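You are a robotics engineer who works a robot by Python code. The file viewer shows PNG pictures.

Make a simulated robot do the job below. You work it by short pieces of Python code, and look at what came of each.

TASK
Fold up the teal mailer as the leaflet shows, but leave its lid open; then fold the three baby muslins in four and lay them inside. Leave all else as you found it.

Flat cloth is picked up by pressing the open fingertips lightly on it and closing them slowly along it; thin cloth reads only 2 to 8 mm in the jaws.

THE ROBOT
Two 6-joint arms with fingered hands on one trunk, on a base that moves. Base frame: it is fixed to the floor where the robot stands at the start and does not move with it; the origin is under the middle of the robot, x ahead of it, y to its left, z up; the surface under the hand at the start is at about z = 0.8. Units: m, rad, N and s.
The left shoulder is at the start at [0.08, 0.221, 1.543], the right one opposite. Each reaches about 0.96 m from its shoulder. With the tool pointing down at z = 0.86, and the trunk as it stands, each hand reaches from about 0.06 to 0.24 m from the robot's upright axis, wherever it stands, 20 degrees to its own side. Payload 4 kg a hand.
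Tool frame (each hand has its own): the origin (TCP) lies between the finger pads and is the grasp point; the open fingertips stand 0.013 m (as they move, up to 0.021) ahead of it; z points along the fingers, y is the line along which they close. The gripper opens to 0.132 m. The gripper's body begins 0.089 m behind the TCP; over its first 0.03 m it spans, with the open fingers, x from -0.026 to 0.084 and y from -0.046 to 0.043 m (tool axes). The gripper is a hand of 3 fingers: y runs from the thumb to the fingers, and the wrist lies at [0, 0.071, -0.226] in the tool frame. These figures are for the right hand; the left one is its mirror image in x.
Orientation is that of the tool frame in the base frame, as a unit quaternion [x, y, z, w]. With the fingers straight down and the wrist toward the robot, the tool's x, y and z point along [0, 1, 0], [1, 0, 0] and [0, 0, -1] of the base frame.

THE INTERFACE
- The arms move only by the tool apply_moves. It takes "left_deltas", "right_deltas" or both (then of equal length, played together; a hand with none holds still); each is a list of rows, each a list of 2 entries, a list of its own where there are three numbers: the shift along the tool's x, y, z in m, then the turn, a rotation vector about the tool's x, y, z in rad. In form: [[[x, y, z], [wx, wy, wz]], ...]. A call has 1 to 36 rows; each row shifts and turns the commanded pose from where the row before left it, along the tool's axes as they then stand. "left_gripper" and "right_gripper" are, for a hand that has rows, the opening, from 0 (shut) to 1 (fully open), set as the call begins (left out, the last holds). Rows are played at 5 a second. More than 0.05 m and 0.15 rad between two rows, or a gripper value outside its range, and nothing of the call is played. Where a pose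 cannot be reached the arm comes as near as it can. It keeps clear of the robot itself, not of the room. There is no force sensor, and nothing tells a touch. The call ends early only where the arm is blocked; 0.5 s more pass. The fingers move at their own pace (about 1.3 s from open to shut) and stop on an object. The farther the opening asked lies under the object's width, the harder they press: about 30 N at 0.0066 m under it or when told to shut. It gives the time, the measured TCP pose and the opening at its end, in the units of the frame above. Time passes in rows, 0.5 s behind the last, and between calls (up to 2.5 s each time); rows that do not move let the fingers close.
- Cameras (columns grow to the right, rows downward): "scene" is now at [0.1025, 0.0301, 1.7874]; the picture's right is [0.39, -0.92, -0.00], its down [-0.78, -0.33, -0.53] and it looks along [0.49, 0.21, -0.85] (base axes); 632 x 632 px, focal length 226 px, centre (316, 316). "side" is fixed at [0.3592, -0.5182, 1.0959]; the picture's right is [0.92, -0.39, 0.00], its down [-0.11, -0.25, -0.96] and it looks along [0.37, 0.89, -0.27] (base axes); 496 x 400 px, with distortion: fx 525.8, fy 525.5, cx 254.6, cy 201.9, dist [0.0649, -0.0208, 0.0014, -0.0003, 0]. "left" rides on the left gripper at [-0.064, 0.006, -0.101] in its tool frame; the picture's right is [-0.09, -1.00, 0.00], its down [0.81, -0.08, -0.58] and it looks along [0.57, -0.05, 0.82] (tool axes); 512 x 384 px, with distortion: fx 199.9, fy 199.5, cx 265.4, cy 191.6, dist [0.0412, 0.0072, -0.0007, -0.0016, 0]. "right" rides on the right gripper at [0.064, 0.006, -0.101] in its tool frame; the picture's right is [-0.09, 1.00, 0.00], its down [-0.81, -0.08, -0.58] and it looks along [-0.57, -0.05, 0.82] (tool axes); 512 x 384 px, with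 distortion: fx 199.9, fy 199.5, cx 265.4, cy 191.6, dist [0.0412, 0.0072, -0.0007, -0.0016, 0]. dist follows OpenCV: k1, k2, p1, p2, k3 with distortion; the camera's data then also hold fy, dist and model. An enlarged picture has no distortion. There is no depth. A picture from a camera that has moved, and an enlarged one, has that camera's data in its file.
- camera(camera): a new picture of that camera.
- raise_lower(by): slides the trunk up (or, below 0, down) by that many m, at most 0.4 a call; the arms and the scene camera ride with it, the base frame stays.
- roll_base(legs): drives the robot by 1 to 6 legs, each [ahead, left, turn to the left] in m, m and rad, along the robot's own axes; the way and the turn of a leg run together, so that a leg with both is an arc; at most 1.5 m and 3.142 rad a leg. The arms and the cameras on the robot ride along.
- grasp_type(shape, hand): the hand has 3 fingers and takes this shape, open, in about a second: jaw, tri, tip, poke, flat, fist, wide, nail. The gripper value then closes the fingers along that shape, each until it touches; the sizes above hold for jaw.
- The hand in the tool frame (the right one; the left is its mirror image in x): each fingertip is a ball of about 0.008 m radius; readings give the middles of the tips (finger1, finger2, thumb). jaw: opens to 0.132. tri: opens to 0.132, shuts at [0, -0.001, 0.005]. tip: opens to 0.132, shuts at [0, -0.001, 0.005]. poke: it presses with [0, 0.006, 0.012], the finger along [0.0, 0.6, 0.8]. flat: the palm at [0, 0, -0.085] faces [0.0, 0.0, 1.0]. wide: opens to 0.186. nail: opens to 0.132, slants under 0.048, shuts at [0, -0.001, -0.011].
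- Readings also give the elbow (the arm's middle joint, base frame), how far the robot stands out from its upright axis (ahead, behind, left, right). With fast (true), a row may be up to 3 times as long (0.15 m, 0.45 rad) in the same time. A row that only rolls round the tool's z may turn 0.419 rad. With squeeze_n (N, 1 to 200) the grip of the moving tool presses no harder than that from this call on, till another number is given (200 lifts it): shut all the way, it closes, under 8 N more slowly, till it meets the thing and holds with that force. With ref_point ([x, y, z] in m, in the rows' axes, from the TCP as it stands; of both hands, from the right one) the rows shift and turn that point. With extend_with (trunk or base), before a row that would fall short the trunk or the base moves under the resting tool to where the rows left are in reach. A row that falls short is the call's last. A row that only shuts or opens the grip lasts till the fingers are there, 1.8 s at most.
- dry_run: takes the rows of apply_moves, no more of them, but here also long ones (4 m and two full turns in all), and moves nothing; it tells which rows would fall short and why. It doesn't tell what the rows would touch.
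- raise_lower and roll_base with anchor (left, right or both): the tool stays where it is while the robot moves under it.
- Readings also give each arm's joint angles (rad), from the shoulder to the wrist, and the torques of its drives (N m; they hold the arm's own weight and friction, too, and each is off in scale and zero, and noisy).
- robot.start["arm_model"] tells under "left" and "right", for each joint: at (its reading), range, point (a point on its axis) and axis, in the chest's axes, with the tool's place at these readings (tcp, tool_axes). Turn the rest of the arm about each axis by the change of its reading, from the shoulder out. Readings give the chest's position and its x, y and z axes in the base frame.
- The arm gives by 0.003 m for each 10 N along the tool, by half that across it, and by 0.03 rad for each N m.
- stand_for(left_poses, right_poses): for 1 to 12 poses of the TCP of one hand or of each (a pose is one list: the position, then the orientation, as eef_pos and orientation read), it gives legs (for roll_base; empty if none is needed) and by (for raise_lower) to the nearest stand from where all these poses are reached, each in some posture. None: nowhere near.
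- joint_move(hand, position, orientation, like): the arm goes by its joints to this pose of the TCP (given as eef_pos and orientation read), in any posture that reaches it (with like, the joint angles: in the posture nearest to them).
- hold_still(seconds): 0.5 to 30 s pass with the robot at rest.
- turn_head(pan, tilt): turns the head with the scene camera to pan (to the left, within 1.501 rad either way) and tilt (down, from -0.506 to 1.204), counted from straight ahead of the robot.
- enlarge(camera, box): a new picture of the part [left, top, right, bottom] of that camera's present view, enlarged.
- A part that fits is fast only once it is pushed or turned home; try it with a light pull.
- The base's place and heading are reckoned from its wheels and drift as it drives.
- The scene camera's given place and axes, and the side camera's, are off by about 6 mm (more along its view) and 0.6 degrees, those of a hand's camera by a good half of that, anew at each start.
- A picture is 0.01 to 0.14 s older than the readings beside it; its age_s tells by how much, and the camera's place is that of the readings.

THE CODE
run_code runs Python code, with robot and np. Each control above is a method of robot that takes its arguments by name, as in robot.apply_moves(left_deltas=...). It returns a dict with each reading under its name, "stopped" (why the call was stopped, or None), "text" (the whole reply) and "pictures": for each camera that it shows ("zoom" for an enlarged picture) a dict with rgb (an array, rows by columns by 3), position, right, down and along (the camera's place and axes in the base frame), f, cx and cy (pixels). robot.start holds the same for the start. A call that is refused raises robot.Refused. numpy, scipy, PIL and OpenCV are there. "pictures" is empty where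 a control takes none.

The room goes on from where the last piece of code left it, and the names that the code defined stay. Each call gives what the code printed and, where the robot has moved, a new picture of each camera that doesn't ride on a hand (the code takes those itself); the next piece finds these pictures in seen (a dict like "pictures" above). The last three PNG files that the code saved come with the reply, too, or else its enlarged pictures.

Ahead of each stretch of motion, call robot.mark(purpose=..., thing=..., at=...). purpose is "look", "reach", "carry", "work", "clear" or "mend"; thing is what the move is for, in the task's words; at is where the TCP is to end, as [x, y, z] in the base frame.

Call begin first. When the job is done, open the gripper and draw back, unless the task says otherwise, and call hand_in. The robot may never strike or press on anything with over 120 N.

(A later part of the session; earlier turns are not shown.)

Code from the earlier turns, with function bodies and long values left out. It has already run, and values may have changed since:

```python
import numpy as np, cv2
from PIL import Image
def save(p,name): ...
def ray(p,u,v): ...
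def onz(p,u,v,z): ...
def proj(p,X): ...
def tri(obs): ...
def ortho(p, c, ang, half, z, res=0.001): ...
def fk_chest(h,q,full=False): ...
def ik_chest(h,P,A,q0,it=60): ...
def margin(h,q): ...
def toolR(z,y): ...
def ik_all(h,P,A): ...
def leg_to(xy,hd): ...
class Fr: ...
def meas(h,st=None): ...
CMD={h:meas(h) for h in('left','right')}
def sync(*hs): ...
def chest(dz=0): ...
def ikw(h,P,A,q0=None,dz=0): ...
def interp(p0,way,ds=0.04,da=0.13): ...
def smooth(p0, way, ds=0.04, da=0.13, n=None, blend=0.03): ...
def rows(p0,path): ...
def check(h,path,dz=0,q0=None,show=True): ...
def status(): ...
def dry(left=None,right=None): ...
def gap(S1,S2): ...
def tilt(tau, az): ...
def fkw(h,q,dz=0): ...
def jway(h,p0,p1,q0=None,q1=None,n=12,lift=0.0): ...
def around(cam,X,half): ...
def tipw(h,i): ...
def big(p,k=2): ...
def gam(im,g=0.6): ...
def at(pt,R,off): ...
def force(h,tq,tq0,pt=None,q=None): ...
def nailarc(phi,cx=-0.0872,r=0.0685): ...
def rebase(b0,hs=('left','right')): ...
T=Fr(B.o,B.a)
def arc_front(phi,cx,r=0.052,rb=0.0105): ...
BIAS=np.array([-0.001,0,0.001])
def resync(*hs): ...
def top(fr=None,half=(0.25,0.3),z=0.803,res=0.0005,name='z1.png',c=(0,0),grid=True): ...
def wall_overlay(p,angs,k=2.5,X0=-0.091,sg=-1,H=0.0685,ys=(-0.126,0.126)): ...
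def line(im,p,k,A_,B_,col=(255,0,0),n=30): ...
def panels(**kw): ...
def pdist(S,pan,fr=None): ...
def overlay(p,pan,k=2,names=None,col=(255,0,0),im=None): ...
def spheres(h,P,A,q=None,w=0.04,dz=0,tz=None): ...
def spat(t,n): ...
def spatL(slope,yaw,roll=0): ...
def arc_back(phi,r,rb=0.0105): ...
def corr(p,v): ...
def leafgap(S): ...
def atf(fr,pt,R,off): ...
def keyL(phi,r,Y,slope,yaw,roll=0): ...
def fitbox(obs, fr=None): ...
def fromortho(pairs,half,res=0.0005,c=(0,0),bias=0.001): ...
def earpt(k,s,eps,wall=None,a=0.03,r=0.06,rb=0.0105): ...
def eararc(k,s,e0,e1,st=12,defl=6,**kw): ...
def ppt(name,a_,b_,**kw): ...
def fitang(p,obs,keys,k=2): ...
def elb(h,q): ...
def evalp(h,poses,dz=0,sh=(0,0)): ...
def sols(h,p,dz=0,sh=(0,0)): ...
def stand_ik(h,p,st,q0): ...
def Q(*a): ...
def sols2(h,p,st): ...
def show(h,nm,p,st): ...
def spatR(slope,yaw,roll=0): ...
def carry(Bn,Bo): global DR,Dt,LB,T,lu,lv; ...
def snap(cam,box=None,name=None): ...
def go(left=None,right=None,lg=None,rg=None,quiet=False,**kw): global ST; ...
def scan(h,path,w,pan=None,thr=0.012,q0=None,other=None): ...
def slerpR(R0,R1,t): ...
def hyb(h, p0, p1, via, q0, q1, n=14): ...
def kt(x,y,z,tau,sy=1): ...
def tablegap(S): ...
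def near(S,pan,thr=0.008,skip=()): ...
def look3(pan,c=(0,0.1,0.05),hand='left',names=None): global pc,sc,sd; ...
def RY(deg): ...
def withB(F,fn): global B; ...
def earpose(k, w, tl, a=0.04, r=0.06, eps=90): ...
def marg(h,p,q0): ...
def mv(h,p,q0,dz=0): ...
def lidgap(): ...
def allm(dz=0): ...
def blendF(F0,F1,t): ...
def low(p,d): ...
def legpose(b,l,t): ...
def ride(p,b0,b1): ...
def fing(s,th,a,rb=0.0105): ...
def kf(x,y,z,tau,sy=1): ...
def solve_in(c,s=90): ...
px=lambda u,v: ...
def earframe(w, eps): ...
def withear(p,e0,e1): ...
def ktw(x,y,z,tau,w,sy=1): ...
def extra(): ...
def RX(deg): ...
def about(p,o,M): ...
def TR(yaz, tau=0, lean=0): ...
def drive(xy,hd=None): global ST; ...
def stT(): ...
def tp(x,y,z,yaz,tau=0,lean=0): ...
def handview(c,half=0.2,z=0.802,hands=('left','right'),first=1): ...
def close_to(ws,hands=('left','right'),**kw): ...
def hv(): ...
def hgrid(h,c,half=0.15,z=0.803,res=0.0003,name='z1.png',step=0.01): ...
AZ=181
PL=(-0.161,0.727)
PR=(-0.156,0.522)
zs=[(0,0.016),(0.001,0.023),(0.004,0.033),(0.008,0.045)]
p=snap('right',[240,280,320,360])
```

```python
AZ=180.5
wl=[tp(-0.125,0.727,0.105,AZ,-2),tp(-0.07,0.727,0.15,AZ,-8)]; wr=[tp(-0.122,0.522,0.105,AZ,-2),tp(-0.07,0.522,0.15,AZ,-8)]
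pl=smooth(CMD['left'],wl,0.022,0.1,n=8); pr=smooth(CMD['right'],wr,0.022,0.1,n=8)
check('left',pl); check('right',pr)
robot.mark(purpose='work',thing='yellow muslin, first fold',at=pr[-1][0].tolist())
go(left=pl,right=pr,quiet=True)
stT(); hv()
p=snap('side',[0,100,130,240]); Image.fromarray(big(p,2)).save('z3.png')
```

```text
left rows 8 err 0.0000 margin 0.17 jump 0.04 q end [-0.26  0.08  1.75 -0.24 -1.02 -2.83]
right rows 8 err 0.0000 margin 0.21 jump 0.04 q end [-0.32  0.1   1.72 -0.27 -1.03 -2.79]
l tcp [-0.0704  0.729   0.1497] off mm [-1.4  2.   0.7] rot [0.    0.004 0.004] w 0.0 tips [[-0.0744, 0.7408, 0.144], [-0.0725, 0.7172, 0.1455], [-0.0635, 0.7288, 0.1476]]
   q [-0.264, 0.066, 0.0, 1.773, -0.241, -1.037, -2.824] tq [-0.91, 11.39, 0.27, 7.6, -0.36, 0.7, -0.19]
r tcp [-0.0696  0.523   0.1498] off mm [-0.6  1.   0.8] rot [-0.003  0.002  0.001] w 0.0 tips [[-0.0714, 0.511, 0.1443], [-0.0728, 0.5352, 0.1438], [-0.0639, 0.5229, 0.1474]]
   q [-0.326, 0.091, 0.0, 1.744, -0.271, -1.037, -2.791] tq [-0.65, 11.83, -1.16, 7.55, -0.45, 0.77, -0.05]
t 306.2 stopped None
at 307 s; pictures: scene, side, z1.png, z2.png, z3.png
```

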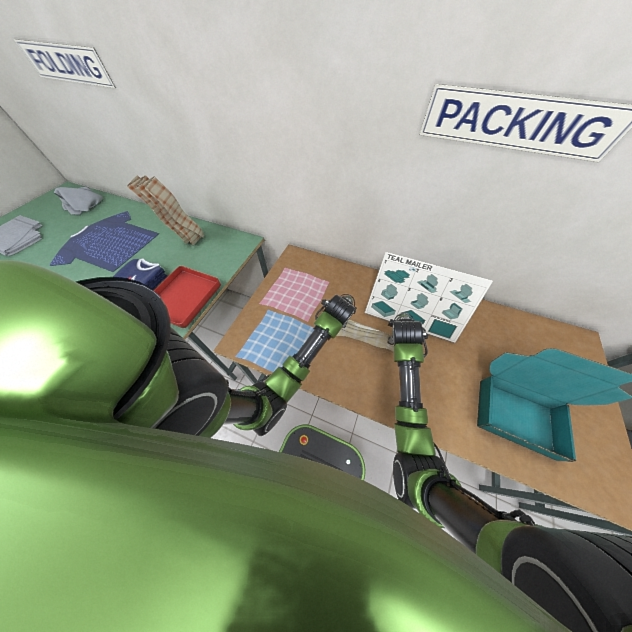

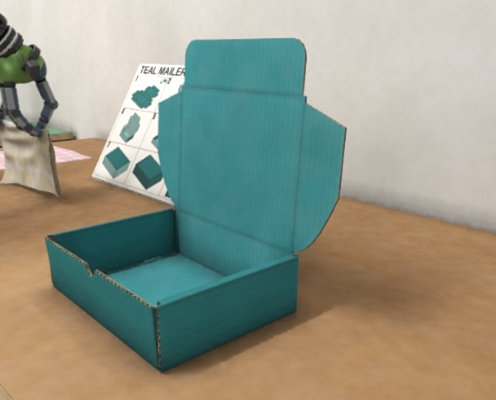

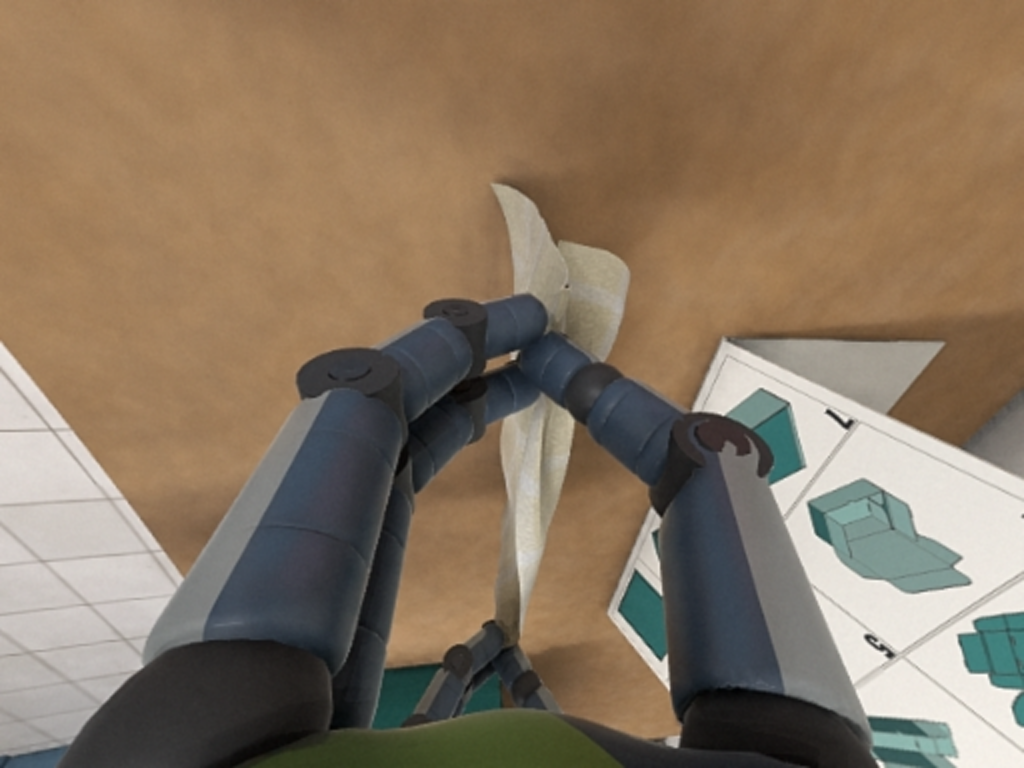

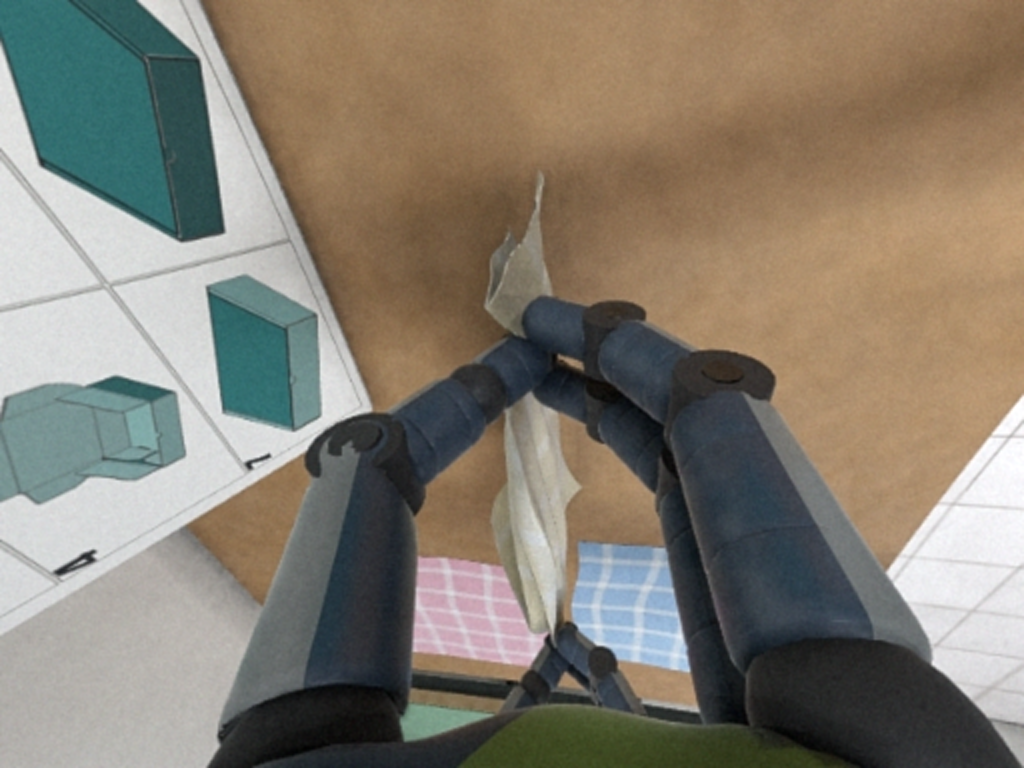

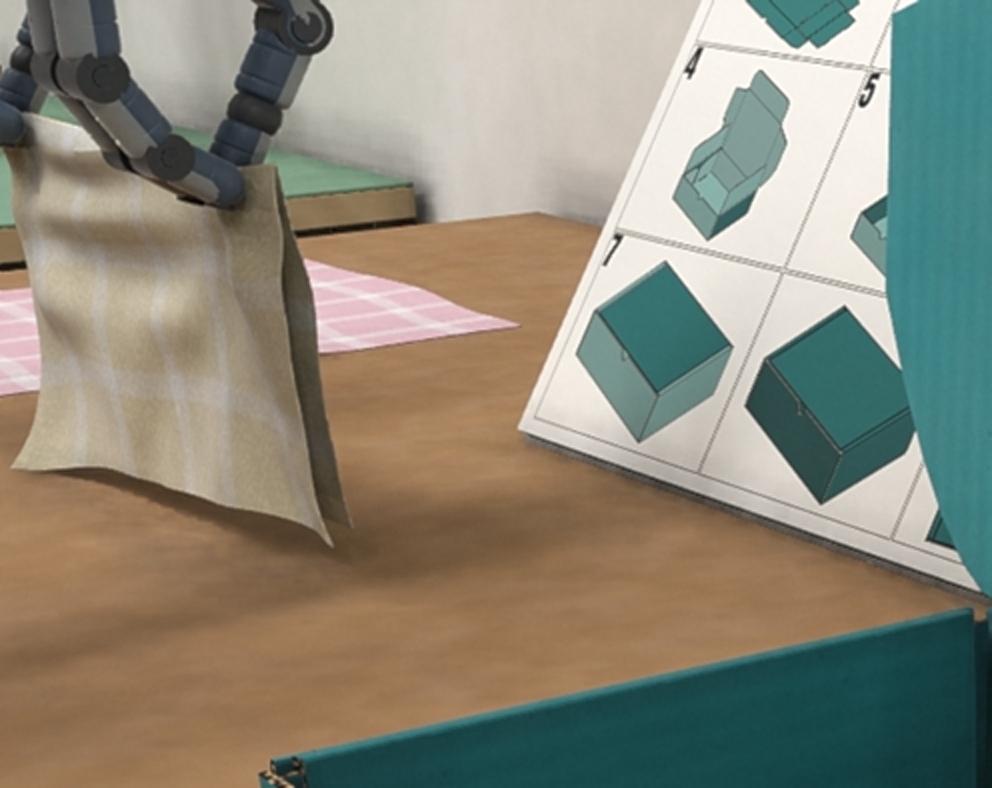

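```python
prof=[(-0.10,0.124,-11),(-0.14,0.097,-15),(-0.18,0.063,-19),(-0.212,0.036,-22),(-0.232,0.023,-22)]
pl=smooth(CMD['left'],[tp(x,0.728,z,AZ,t) for x,z,t in prof],0.02,0.1,n=12,blend=0.01); pr=smooth(CMD['right'],[tp(x,0.521,z,AZ,t) for x,z,t in prof],0.02,0.1,n=12,blend=0.01)
ql=scan('left',pl,0.0); qr=scan('right',pr,0.0)
rel=[(-0.24,0.027,-22),(-0.255,0.033,-20),(-0.268,0.05,-16)]
rl=[tp(x,0.728,z,AZ,t) for x,z,t in rel]; rr=[tp(x,0.521,z,AZ,t) for x,z,t in rel]
scan('left',rl,0.036,q0=ql[-1]); scan('right',rr,0.036,q0=qr[-1])
dry(pl+rl,pr+rr)
```

```text
left rows 12 err 0.0000 margin 0.19 jump 0.15 q end [-0.53 -0.4   1.73 -1.02 -0.56 -1.92]
10 [-0.111  0.728  0.027]  table:11(#10)   
11 [-0.119  0.728  0.022]  table:6(#10)   
right rows 12 err 0.0000 margin 0.22 jump 0.14 q end [-0.61 -0.37  1.71 -1.04 -0.61 -1.89]
10 [-0.105  0.521  0.027]  table:11(#10)   
11 [-0.113  0.521  0.022]  table:6(#10)   
left rows 3 err 0.0000 margin 0.66 jump 0.17 q end [-0.57 -0.47  1.9  -0.78 -0.7  -2.14]
0 [-0.127  0.728  0.026]  table:3(#10)   
1 [-0.142  0.727  0.032]  table:10(#10)   
right rows 3 err 0.0000 margin 0.68 jump 0.16 q end [-0.65 -0.43  1.88 -0.81 -0.76 -2.1 ]
0 [-0.121  0.521  0.026]  table:3(#10)   
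1 [-0.136  0.521  0.032]  table:10(#10)   
every row is in reach
left fingertips at the last pose, as now bent (base frame): [[0.107, 0.718, 0.844], [0.117, 0.696, 0.844], [0.12, 0.711, 0.848]]
right fingertips at the last pose, as now bent (base frame): [[0.19, 0.502, 0.844], [0.181, 0.524, 0.844], [0.194, 0.516, 0.849]]
at 307 s; pictures: scene, side
```

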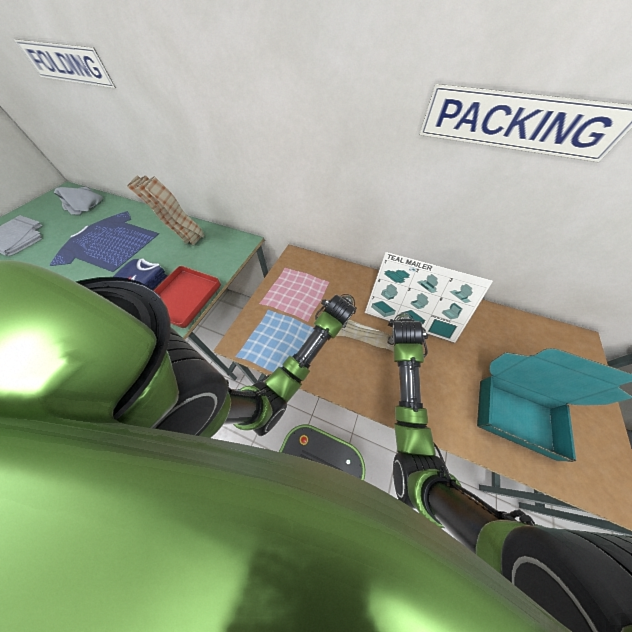

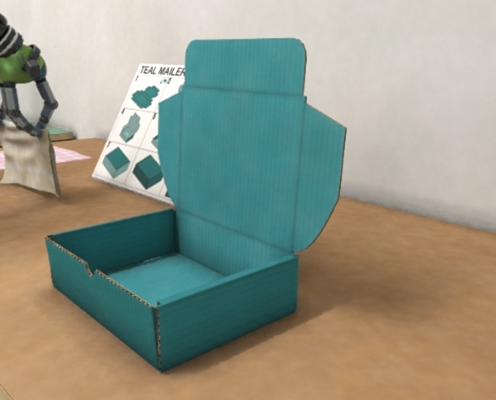

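```python
robot.mark(purpose='work',thing='yellow muslin, first fold',at=pr[-1][0].tolist())
go(left=pl,right=pr,quiet=True)
stT(); hv()
p=top(T,half=(0.2,0.2),z=0.802,res=0.0005,name='z3.png',c=(-0.17,0.625))
```

```text
l tcp [-0.2324  0.7293  0.0232] off mm [-1.4  1.3  1.2] rot [-0.     0.002  0.004] w 0.0 tips [[-0.2349, 0.7411, 0.0168], [-0.2333, 0.7175, 0.0185], [-0.2269, 0.7294, 0.022]]
   q [-0.534, -0.41, 0.0, 1.745, -1.025, -0.571, -1.916] tq [-0.51, 1.35, 0.28, 7.05, -0.46, 0.11, -0.3]
r tcp [-0.2324  0.5215  0.0232] off mm [-1.4  0.5  1.2] rot [ 0.001  0.002 -0.002] w 0.0 tips [[-0.2328, 0.5096, 0.0174], [-0.234, 0.5338, 0.0167], [-0.2263, 0.5215, 0.0222]]
   q [-0.618, -0.379, 0.0, 1.724, -1.04, -0.625, -1.881] tq [-0.75, 2.26, -1.14, 6.54, -0.66, 0.03, -0.15]
t 310.1 stopped None
at 310 s; pictures: scene, side, z1.png, z2.png, z3.png
```

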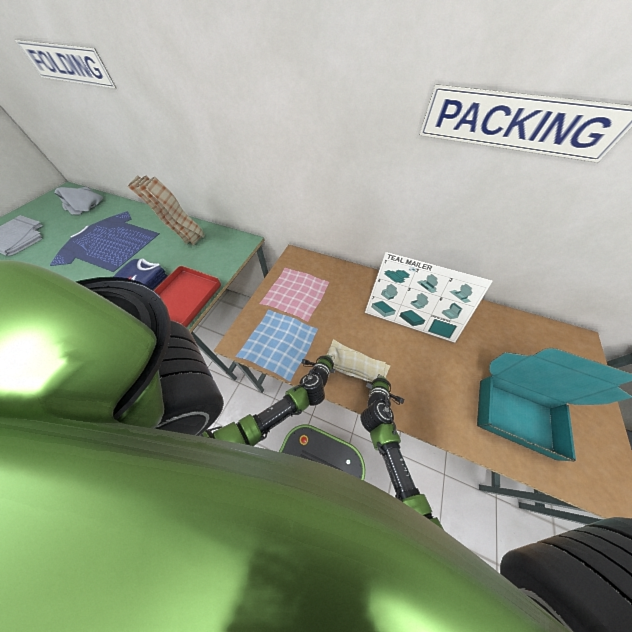

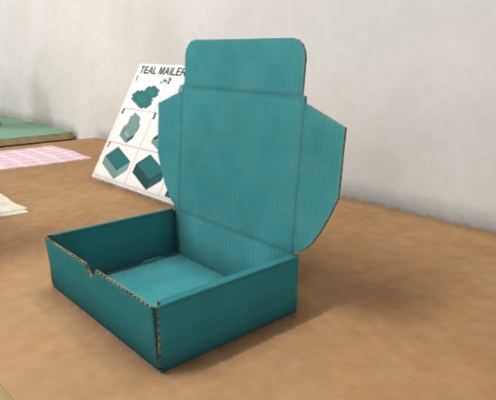

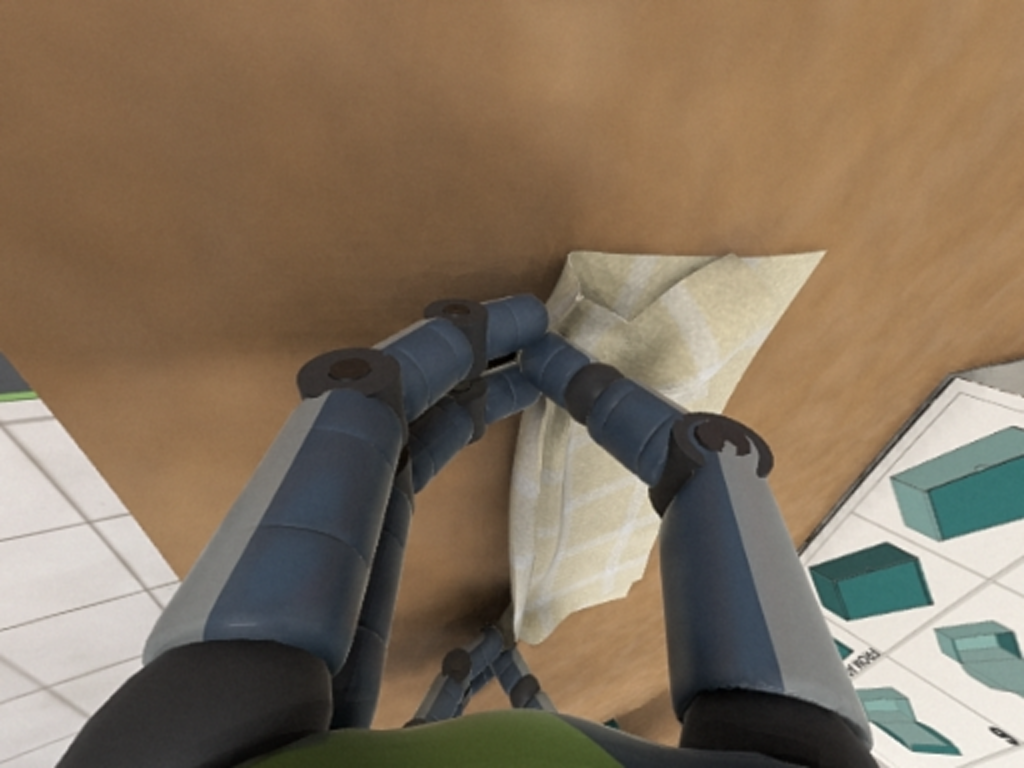

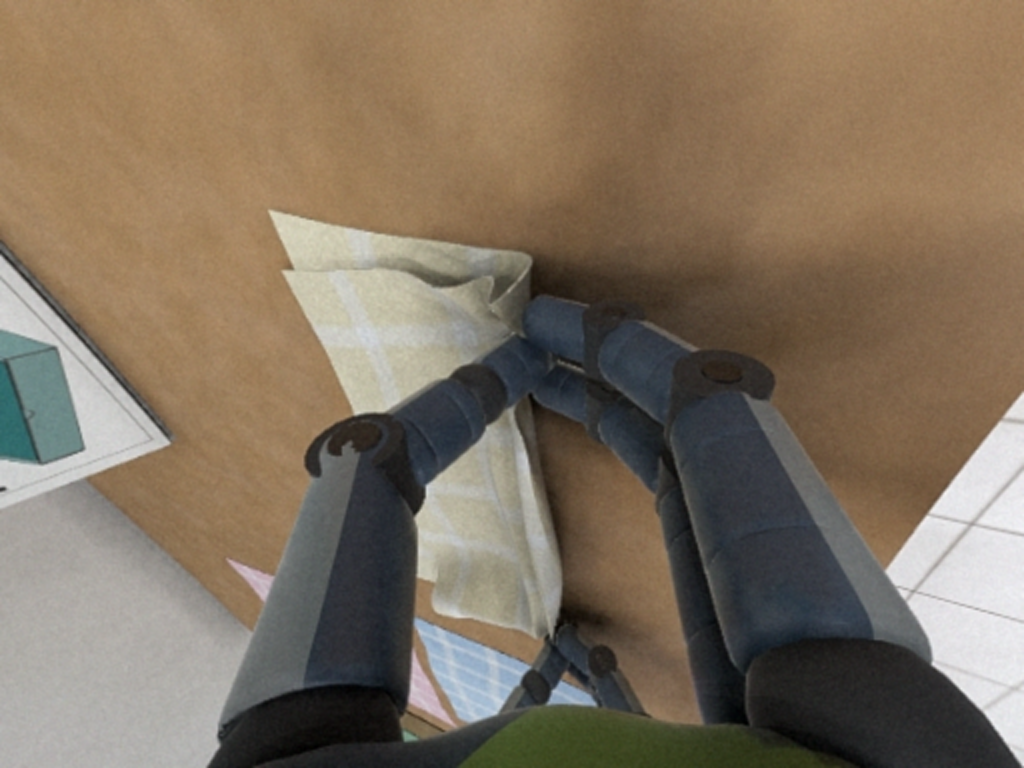

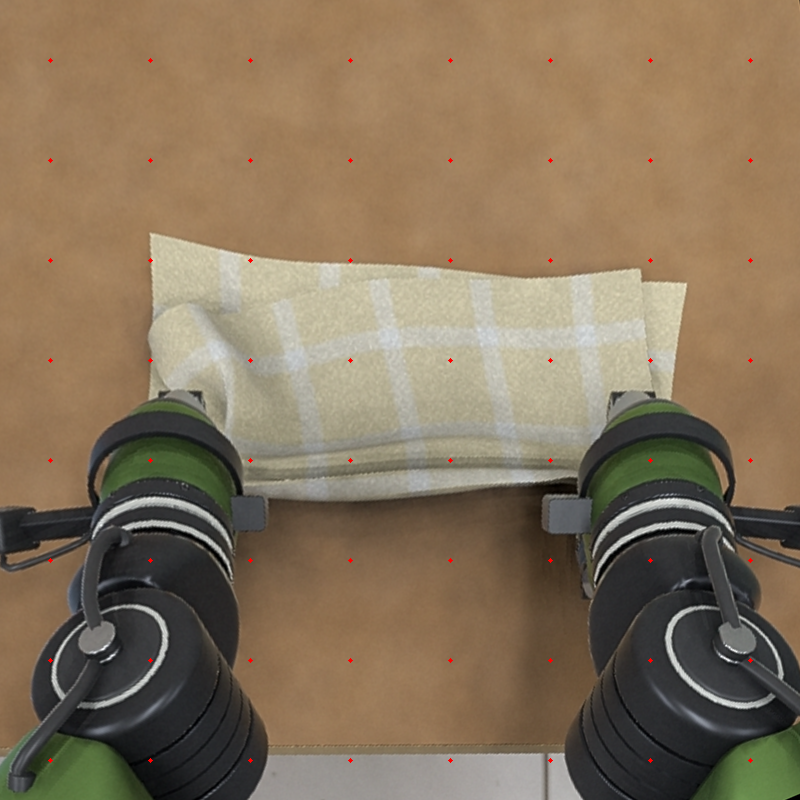

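```python
way=[tp(-0.24,0.728,0.027,AZ,-22),tp(-0.254,0.728,0.034,AZ,-20),tp(-0.25,0.73,0.065,AZ,-12),tp(-0.16,0.735,0.075,AZ,0)]
pl=[tp(-0.234,0.728,0.026,AZ,-22)]; pl+=smooth(pl[0],way,0.025,0.1,blend=0.012)
scan('left',pl,0.04)
robot.mark(purpose='mend',thing='yellow muslin, left corner of the top layer',at=pl[-1][0].tolist())
go(left=pl,lg=0.04/0.132,quiet=True)
stT()
pL=snap('left'); Image.fromarray(big(pL,2)).save('z1.png')
pR=snap('right',[170,220,330,340]); Image.fromarray(big(pR,2)).save('z2.png')
p=hgrid('left',(-0.16,0.68),name='z3.png')
```

```text
left rows 8 err 0.0000 margin 0.21 jump 0.25 q end [-0.28 -0.09  1.75 -0.22 -1.   -2.79]
0 [-0.121  0.728  0.025]  table:1(#10)   
1 [-0.132  0.728  0.029]  table:5(#10)   
l tcp [-0.1603  0.7362  0.0747] off mm [-1.3  1.2  0.7] rot [0.002 0.001 0.001] w 0.0397 tips [[-0.1887, 0.7475, 0.0681], [-0.1878, 0.7237, 0.0693], [-0.1311, 0.7368, 0.0711]]
   q [-0.288, -0.099, 0.0, 1.768, -0.229, -1.005, -2.784] tq [-1.47, 8.6, 0.18, 7.33, -0.28, 0.51, -0.14]
r tcp [-0.2324  0.5214  0.023 ] off mm [-1.4  0.4  1. ] rot [ 0.001  0.002 -0.002] w 0.0 tips [[-0.2328, 0.5095, 0.0172], [-0.2336, 0.5342, 0.0175], [-0.2263, 0.5213, 0.022]]
   q [-0.62, -0.379, 0.0, 1.724, -1.038, -0.625, -1.883] tq [-0.63, 2.22, -1.45, 6.87, -0.55, 0.25, -0.11]
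t 312.2 stopped None
at 312 s; pictures: scene, side, z1.png, z2.png, z3.png
```

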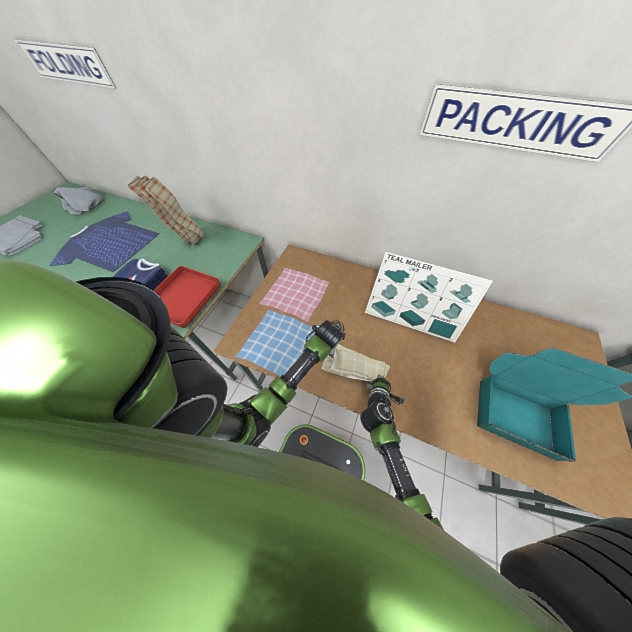

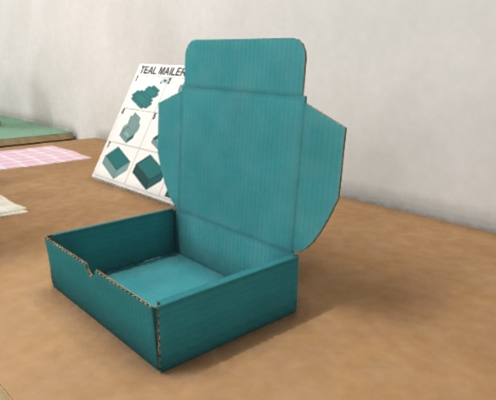

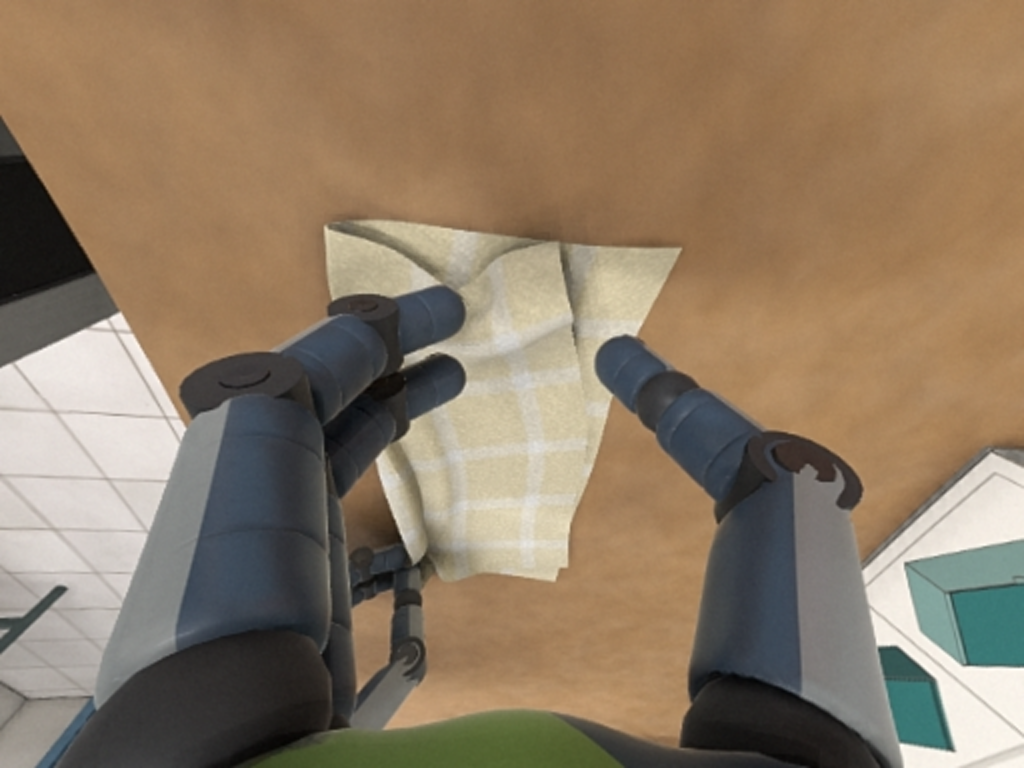

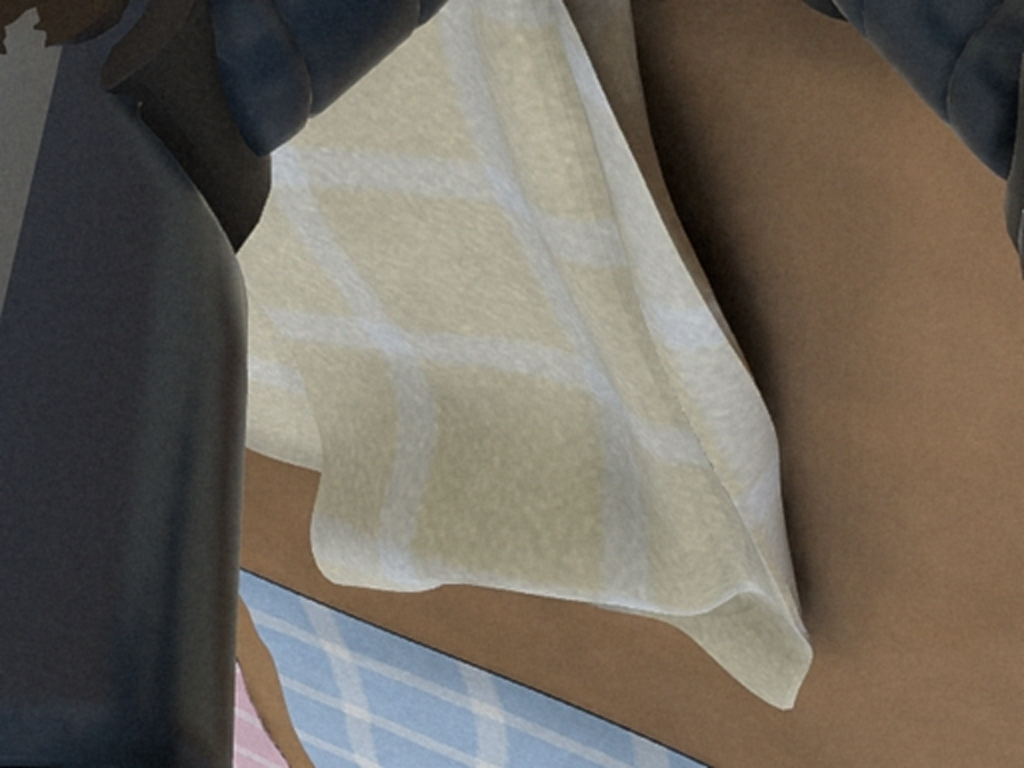

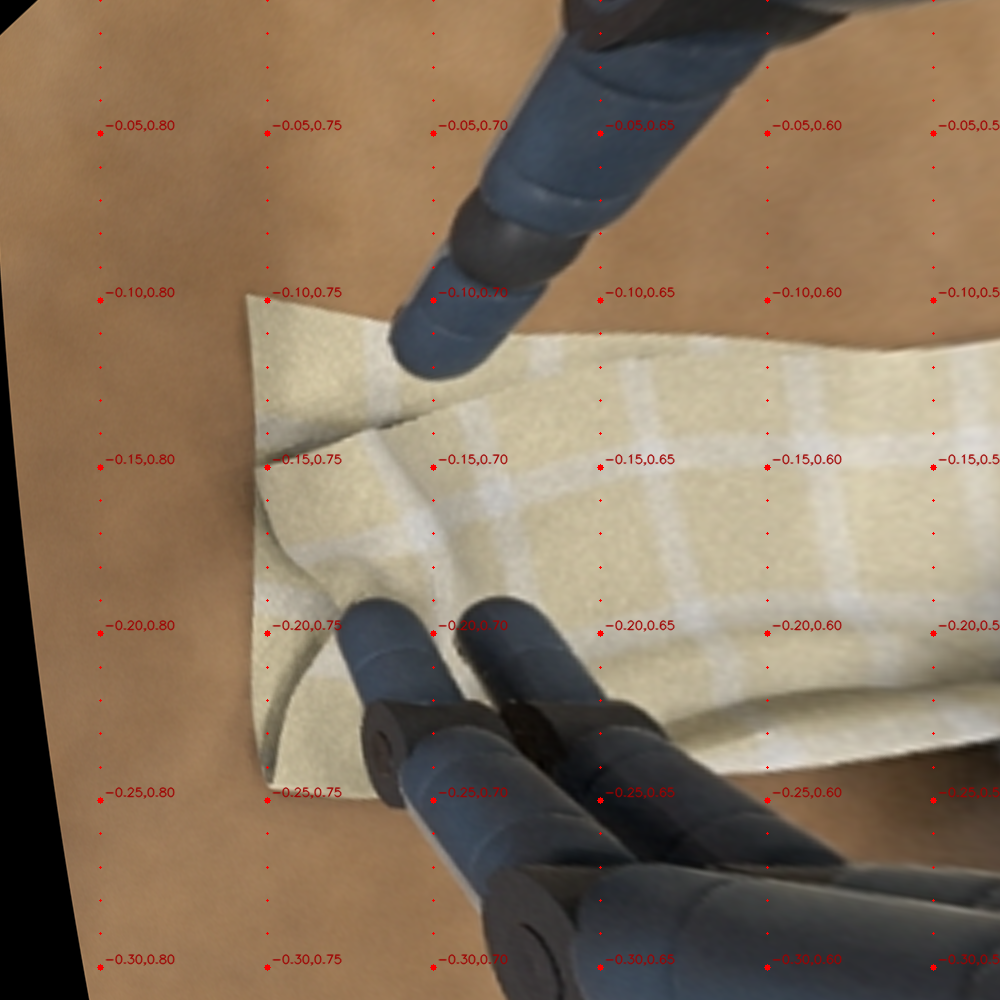

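```python
X,e=tri([(pL,574/2-0.25,325/2-0.25),(pR,322/2-0.25,578/2-0.25)]); print(T.inv(X).round(4),e)
pS=snap('scene',around('scene',T.p(-0.16,0.68,0.0),32)); Image.fromarray(big(pS,2)).save('z1.png')
pL2=snap('left',[210,100,350,205]); Image.fromarray(gam(big(pL2,2),1.3)).save('z2.png')
for z in(0.81,0.82,0.83): print(z,T.inv(onz(pL,574/2,325/2,z)).round(4),T.inv(onz(pL,559/2,242/2,z)).round(4))
```

```text
[-0.146   0.7303  0.0283] [5.610254070235738, 11.014589528703969]
0.81 [-0.1384  0.7191  0.01  ] [-0.1506  0.7552  0.01  ]
0.82 [-0.1401  0.724   0.02  ] [-0.1515  0.7579  0.02  ]
0.83 [-0.1418  0.7289  0.03  ] [-0.1525  0.7606  0.03  ]
at 312 s; pictures: z1.png, z2.png
```

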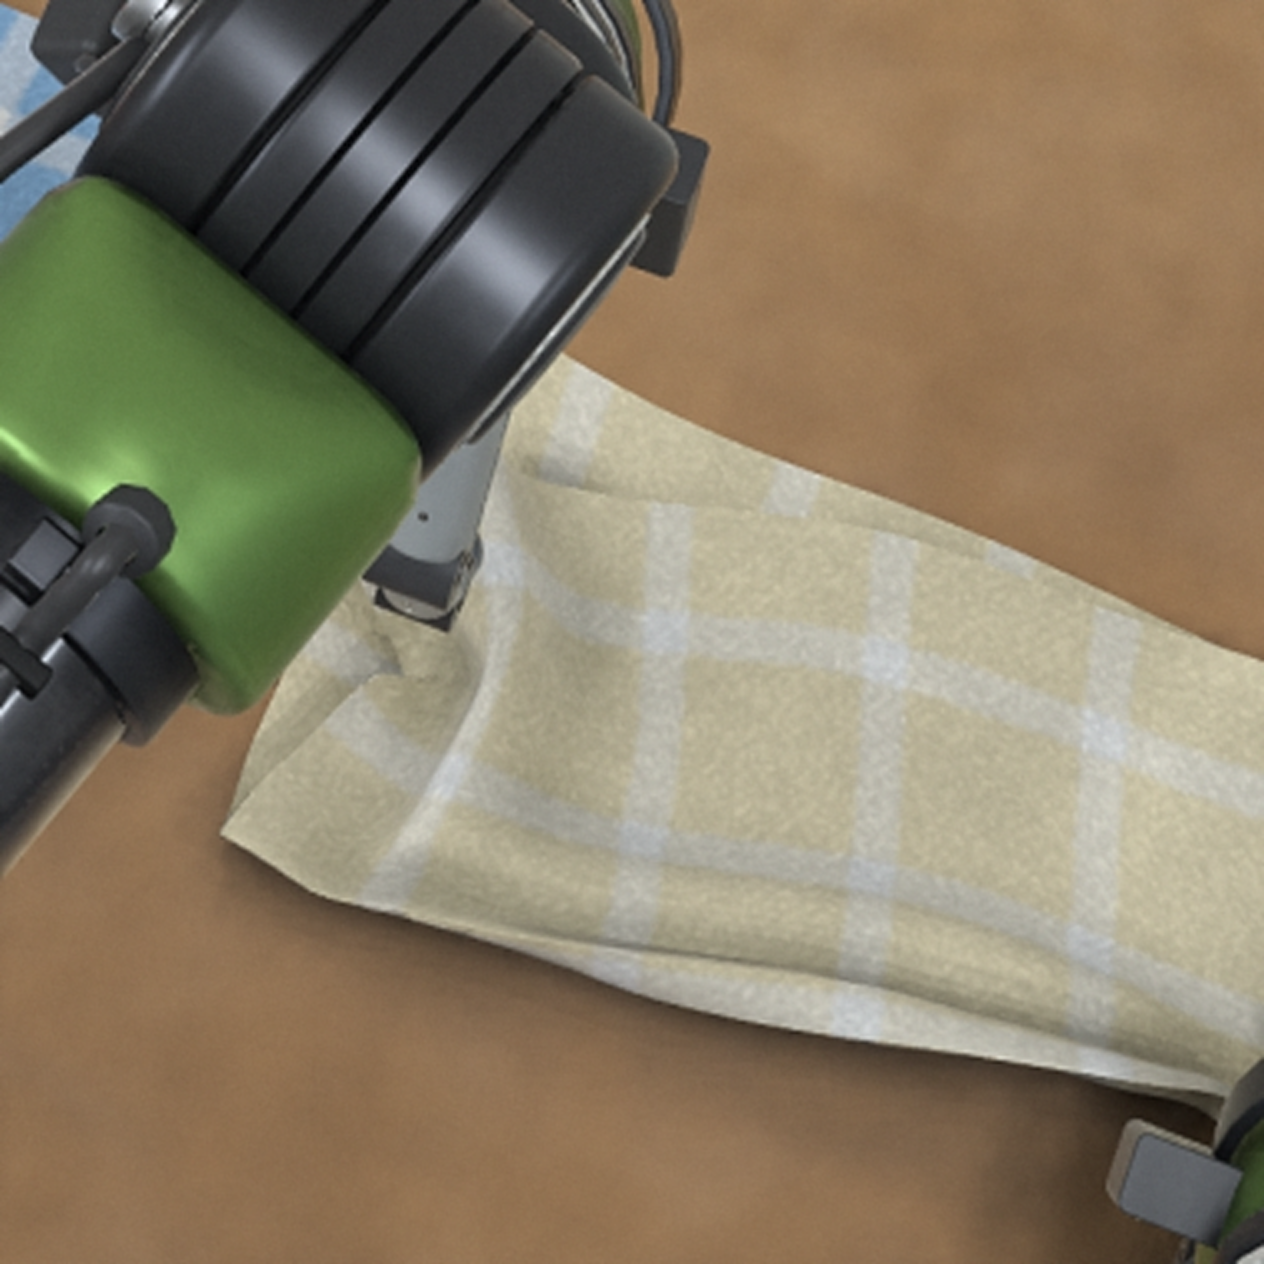

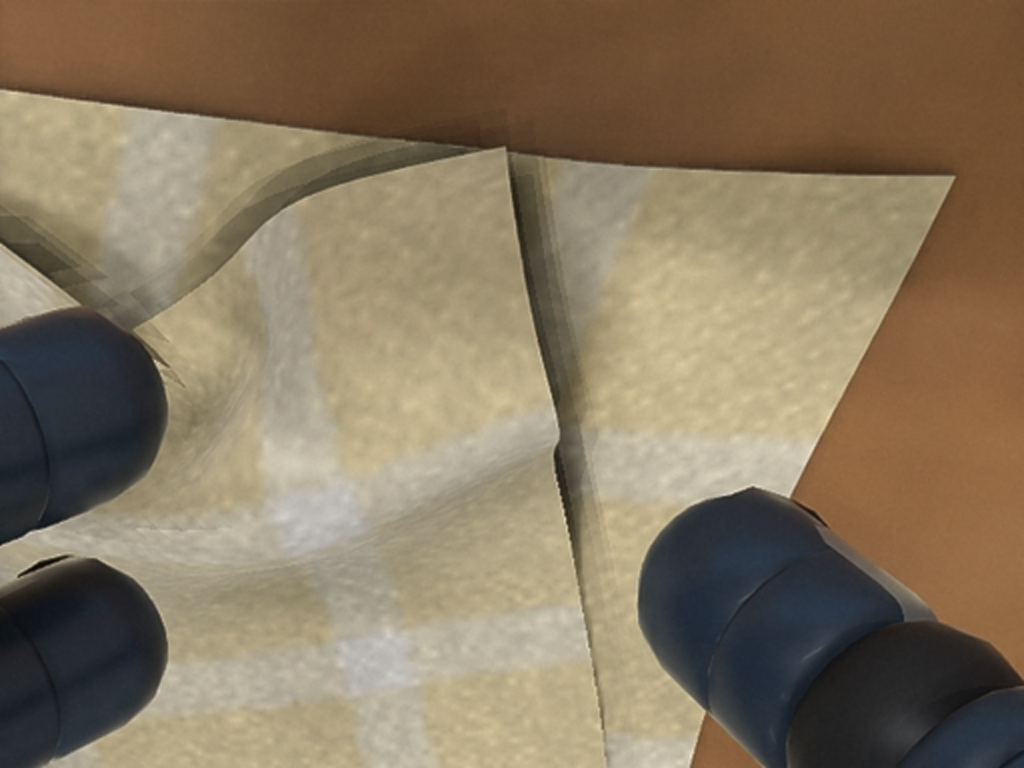

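```python
def tth(x,y,z,yaz,tau,w):
    R=TR(yaz,tau); return (T.p(x,y,z)-R@np.array([0,-(w/2+0.0085),0.004])-T.R@BIAS,R)
way=[tth(-0.118,0.733,0.03,AZ,18,0.04),tth(-0.122,0.733,0.0135,AZ,22,0.04),tth(-0.146,0.732,0.013,AZ,22,0.04)]
pl=smooth(CMD['left'],way,0.016,0.1,blend=0.008)
scan('left',pl,0.04,thr=0.005)
robot.mark(purpose='mend',thing='yellow muslin, left corner of the top layer',at=pl[-1][0].tolist())
go(left=pl,quiet=True); stT()
pL=snap('left',[180,90,380,240]); Image.fromarray(big(pL,2)).save('z1.png')
pR=snap('right',[170,240,330,360]); Image.fromarray(big(pR,2)).save('z2.png')
```

```text
left rows 7 err 0.0000 margin 0.11 jump 0.11 q end [-0.24  0.13  1.39 -0.08 -1.22 -2.88]
4 [-0.037  0.735  0.028]  table:4(#0)   
5 [-0.051  0.734  0.027]  table:3(#0)   
6 [-0.058  0.734  0.026]  table:3(#0)   
l tcp [-0.1714  0.7332  0.0272] off mm [-1.5  1.4  0.8] rot [-0.002 -0.003  0.001] w 0.0397 tips [[-0.2003, 0.7445, 0.0315], [-0.1989, 0.7208, 0.0325], [-0.1456, 0.7338, 0.013]]
   q [-0.237, 0.112, 0.0, 1.422, -0.08, -1.227, -2.875] tq [-0.47, 11.2, 0.18, 7.65, -0.03, 0.11, -0.22]
r tcp [-0.2326  0.5214  0.023 ] off mm [-1.6  0.4  1. ] rot [ 0.001  0.002 -0.002] w 0.0 tips [[-0.233, 0.5095, 0.0172], [-0.2338, 0.5342, 0.0175], [-0.2265, 0.5213, 0.022]]
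   q [-0.62, -0.379, 0.0, 1.724, -1.038, -0.625, -1.883] tq [-0.04, 3.42, -1.53, 6.78, -0.43, 0.28, -0.16]
t 314.0 stopped None
at 314 s; pictures: scene, side, z1.png, z2.png
```

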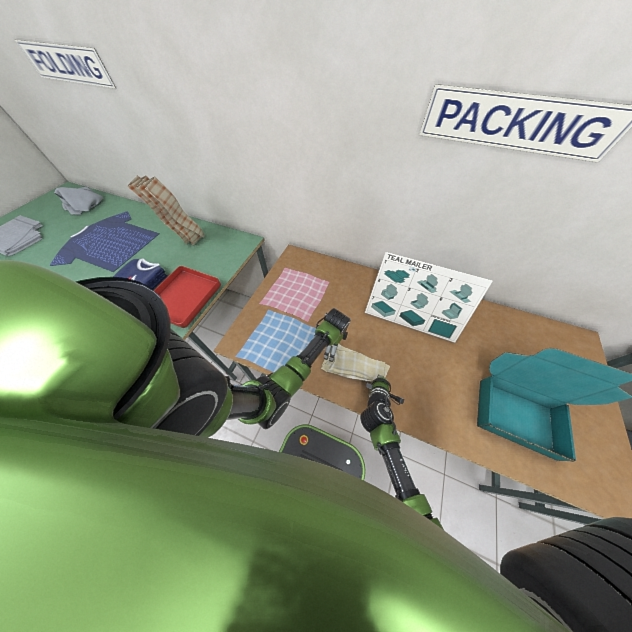

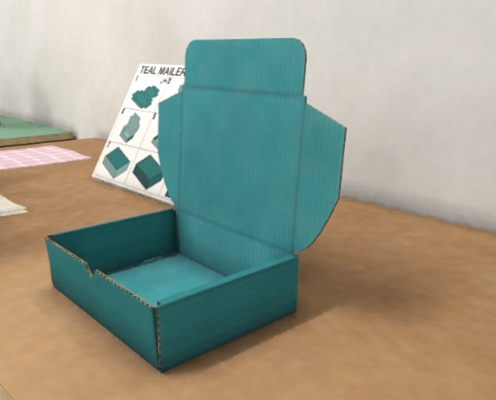

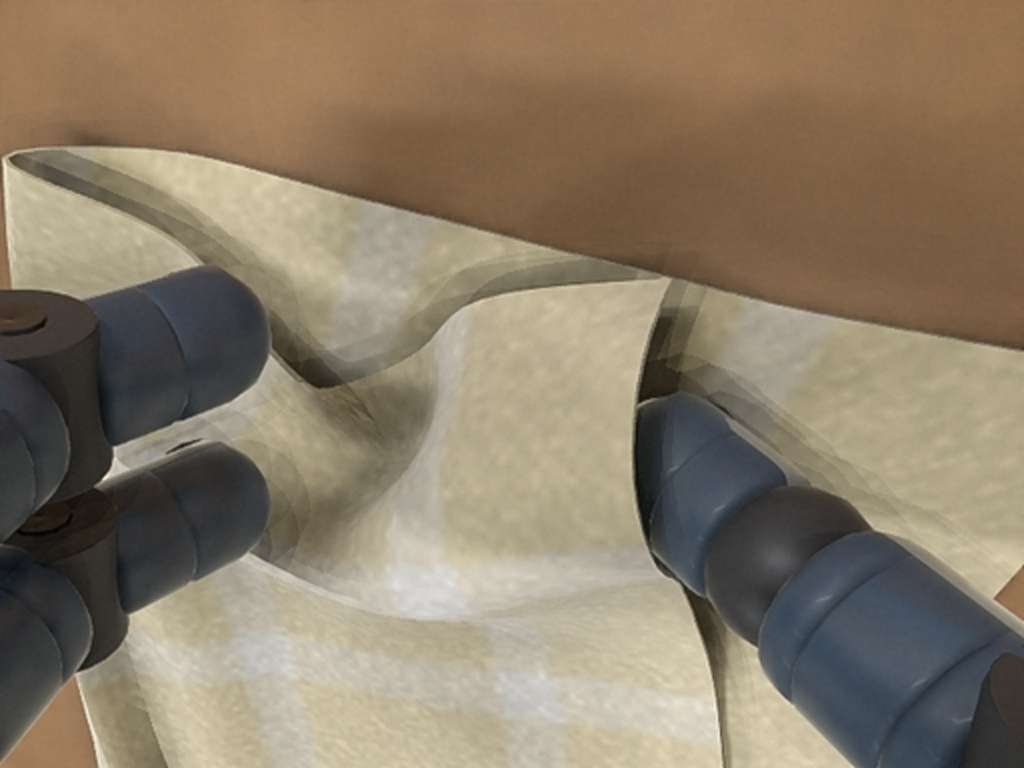

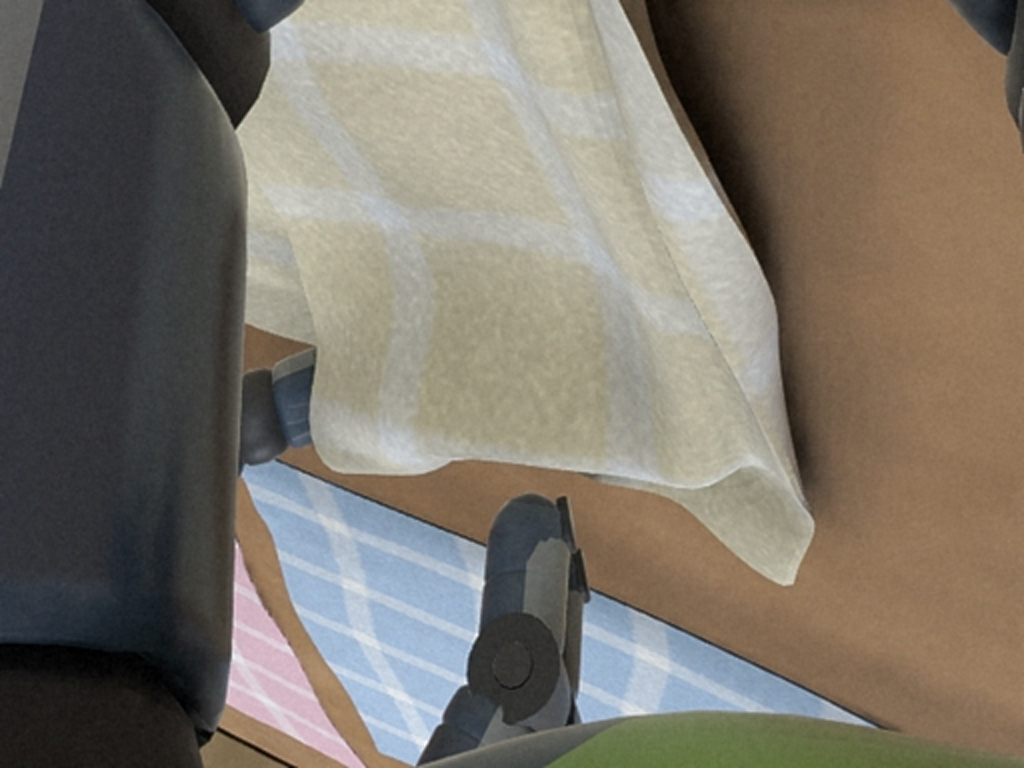

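```python
c=T.inv(CMD['left'][0]+T.R@BIAS)
pl=[tp(c[0]+0.002,c[1],c[2]-0.002,AZ,22),tp(c[0]+0.004,c[1],c[2]-0.003,AZ,22),tp(c[0]+0.004,c[1],c[2]-0.003,AZ,22)]
go(left=pl,lg=0.0,quiet=True); stT()
pL=snap('left',[180,90,380,240]); Image.fromarray(big(pL,2)).save('z1.png')
pR=snap('right',[170,240,330,360]); Image.fromarray(big(pR,2)).save('z2.png')
```

```text
l tcp [-0.1673  0.7331  0.0241] off mm [-1.4  1.3  0.7] rot [-0.004 -0.004  0.002] w 0.0105 tips [[-0.1811, 0.745, 0.0226], [-0.1828, 0.7215, 0.025], [-0.1544, 0.7331, 0.0156]]
   q [-0.236, 0.124, 0.0, 1.4, -0.08, -1.215, -2.875] tq [-1.18, 11.78, 0.29, 6.77, -0.11, 0.14, -0.24]
r tcp [-0.2323  0.5213  0.0229] off mm [-1.3  0.3  0.9] rot [ 0.001  0.002 -0.002] w 0.0 tips [[-0.2327, 0.5094, 0.0171], [-0.2335, 0.5341, 0.0174], [-0.2262, 0.5213, 0.0219]]
   q [-0.62, -0.379, 0.0, 1.724, -1.038, -0.625, -1.881] tq [-0.66, 2.82, -1.23, 6.8, -0.52, 0.25, -0.17]
t 315.1 stopped None
at 316 s; pictures: scene, side, z1.png, z2.png
```

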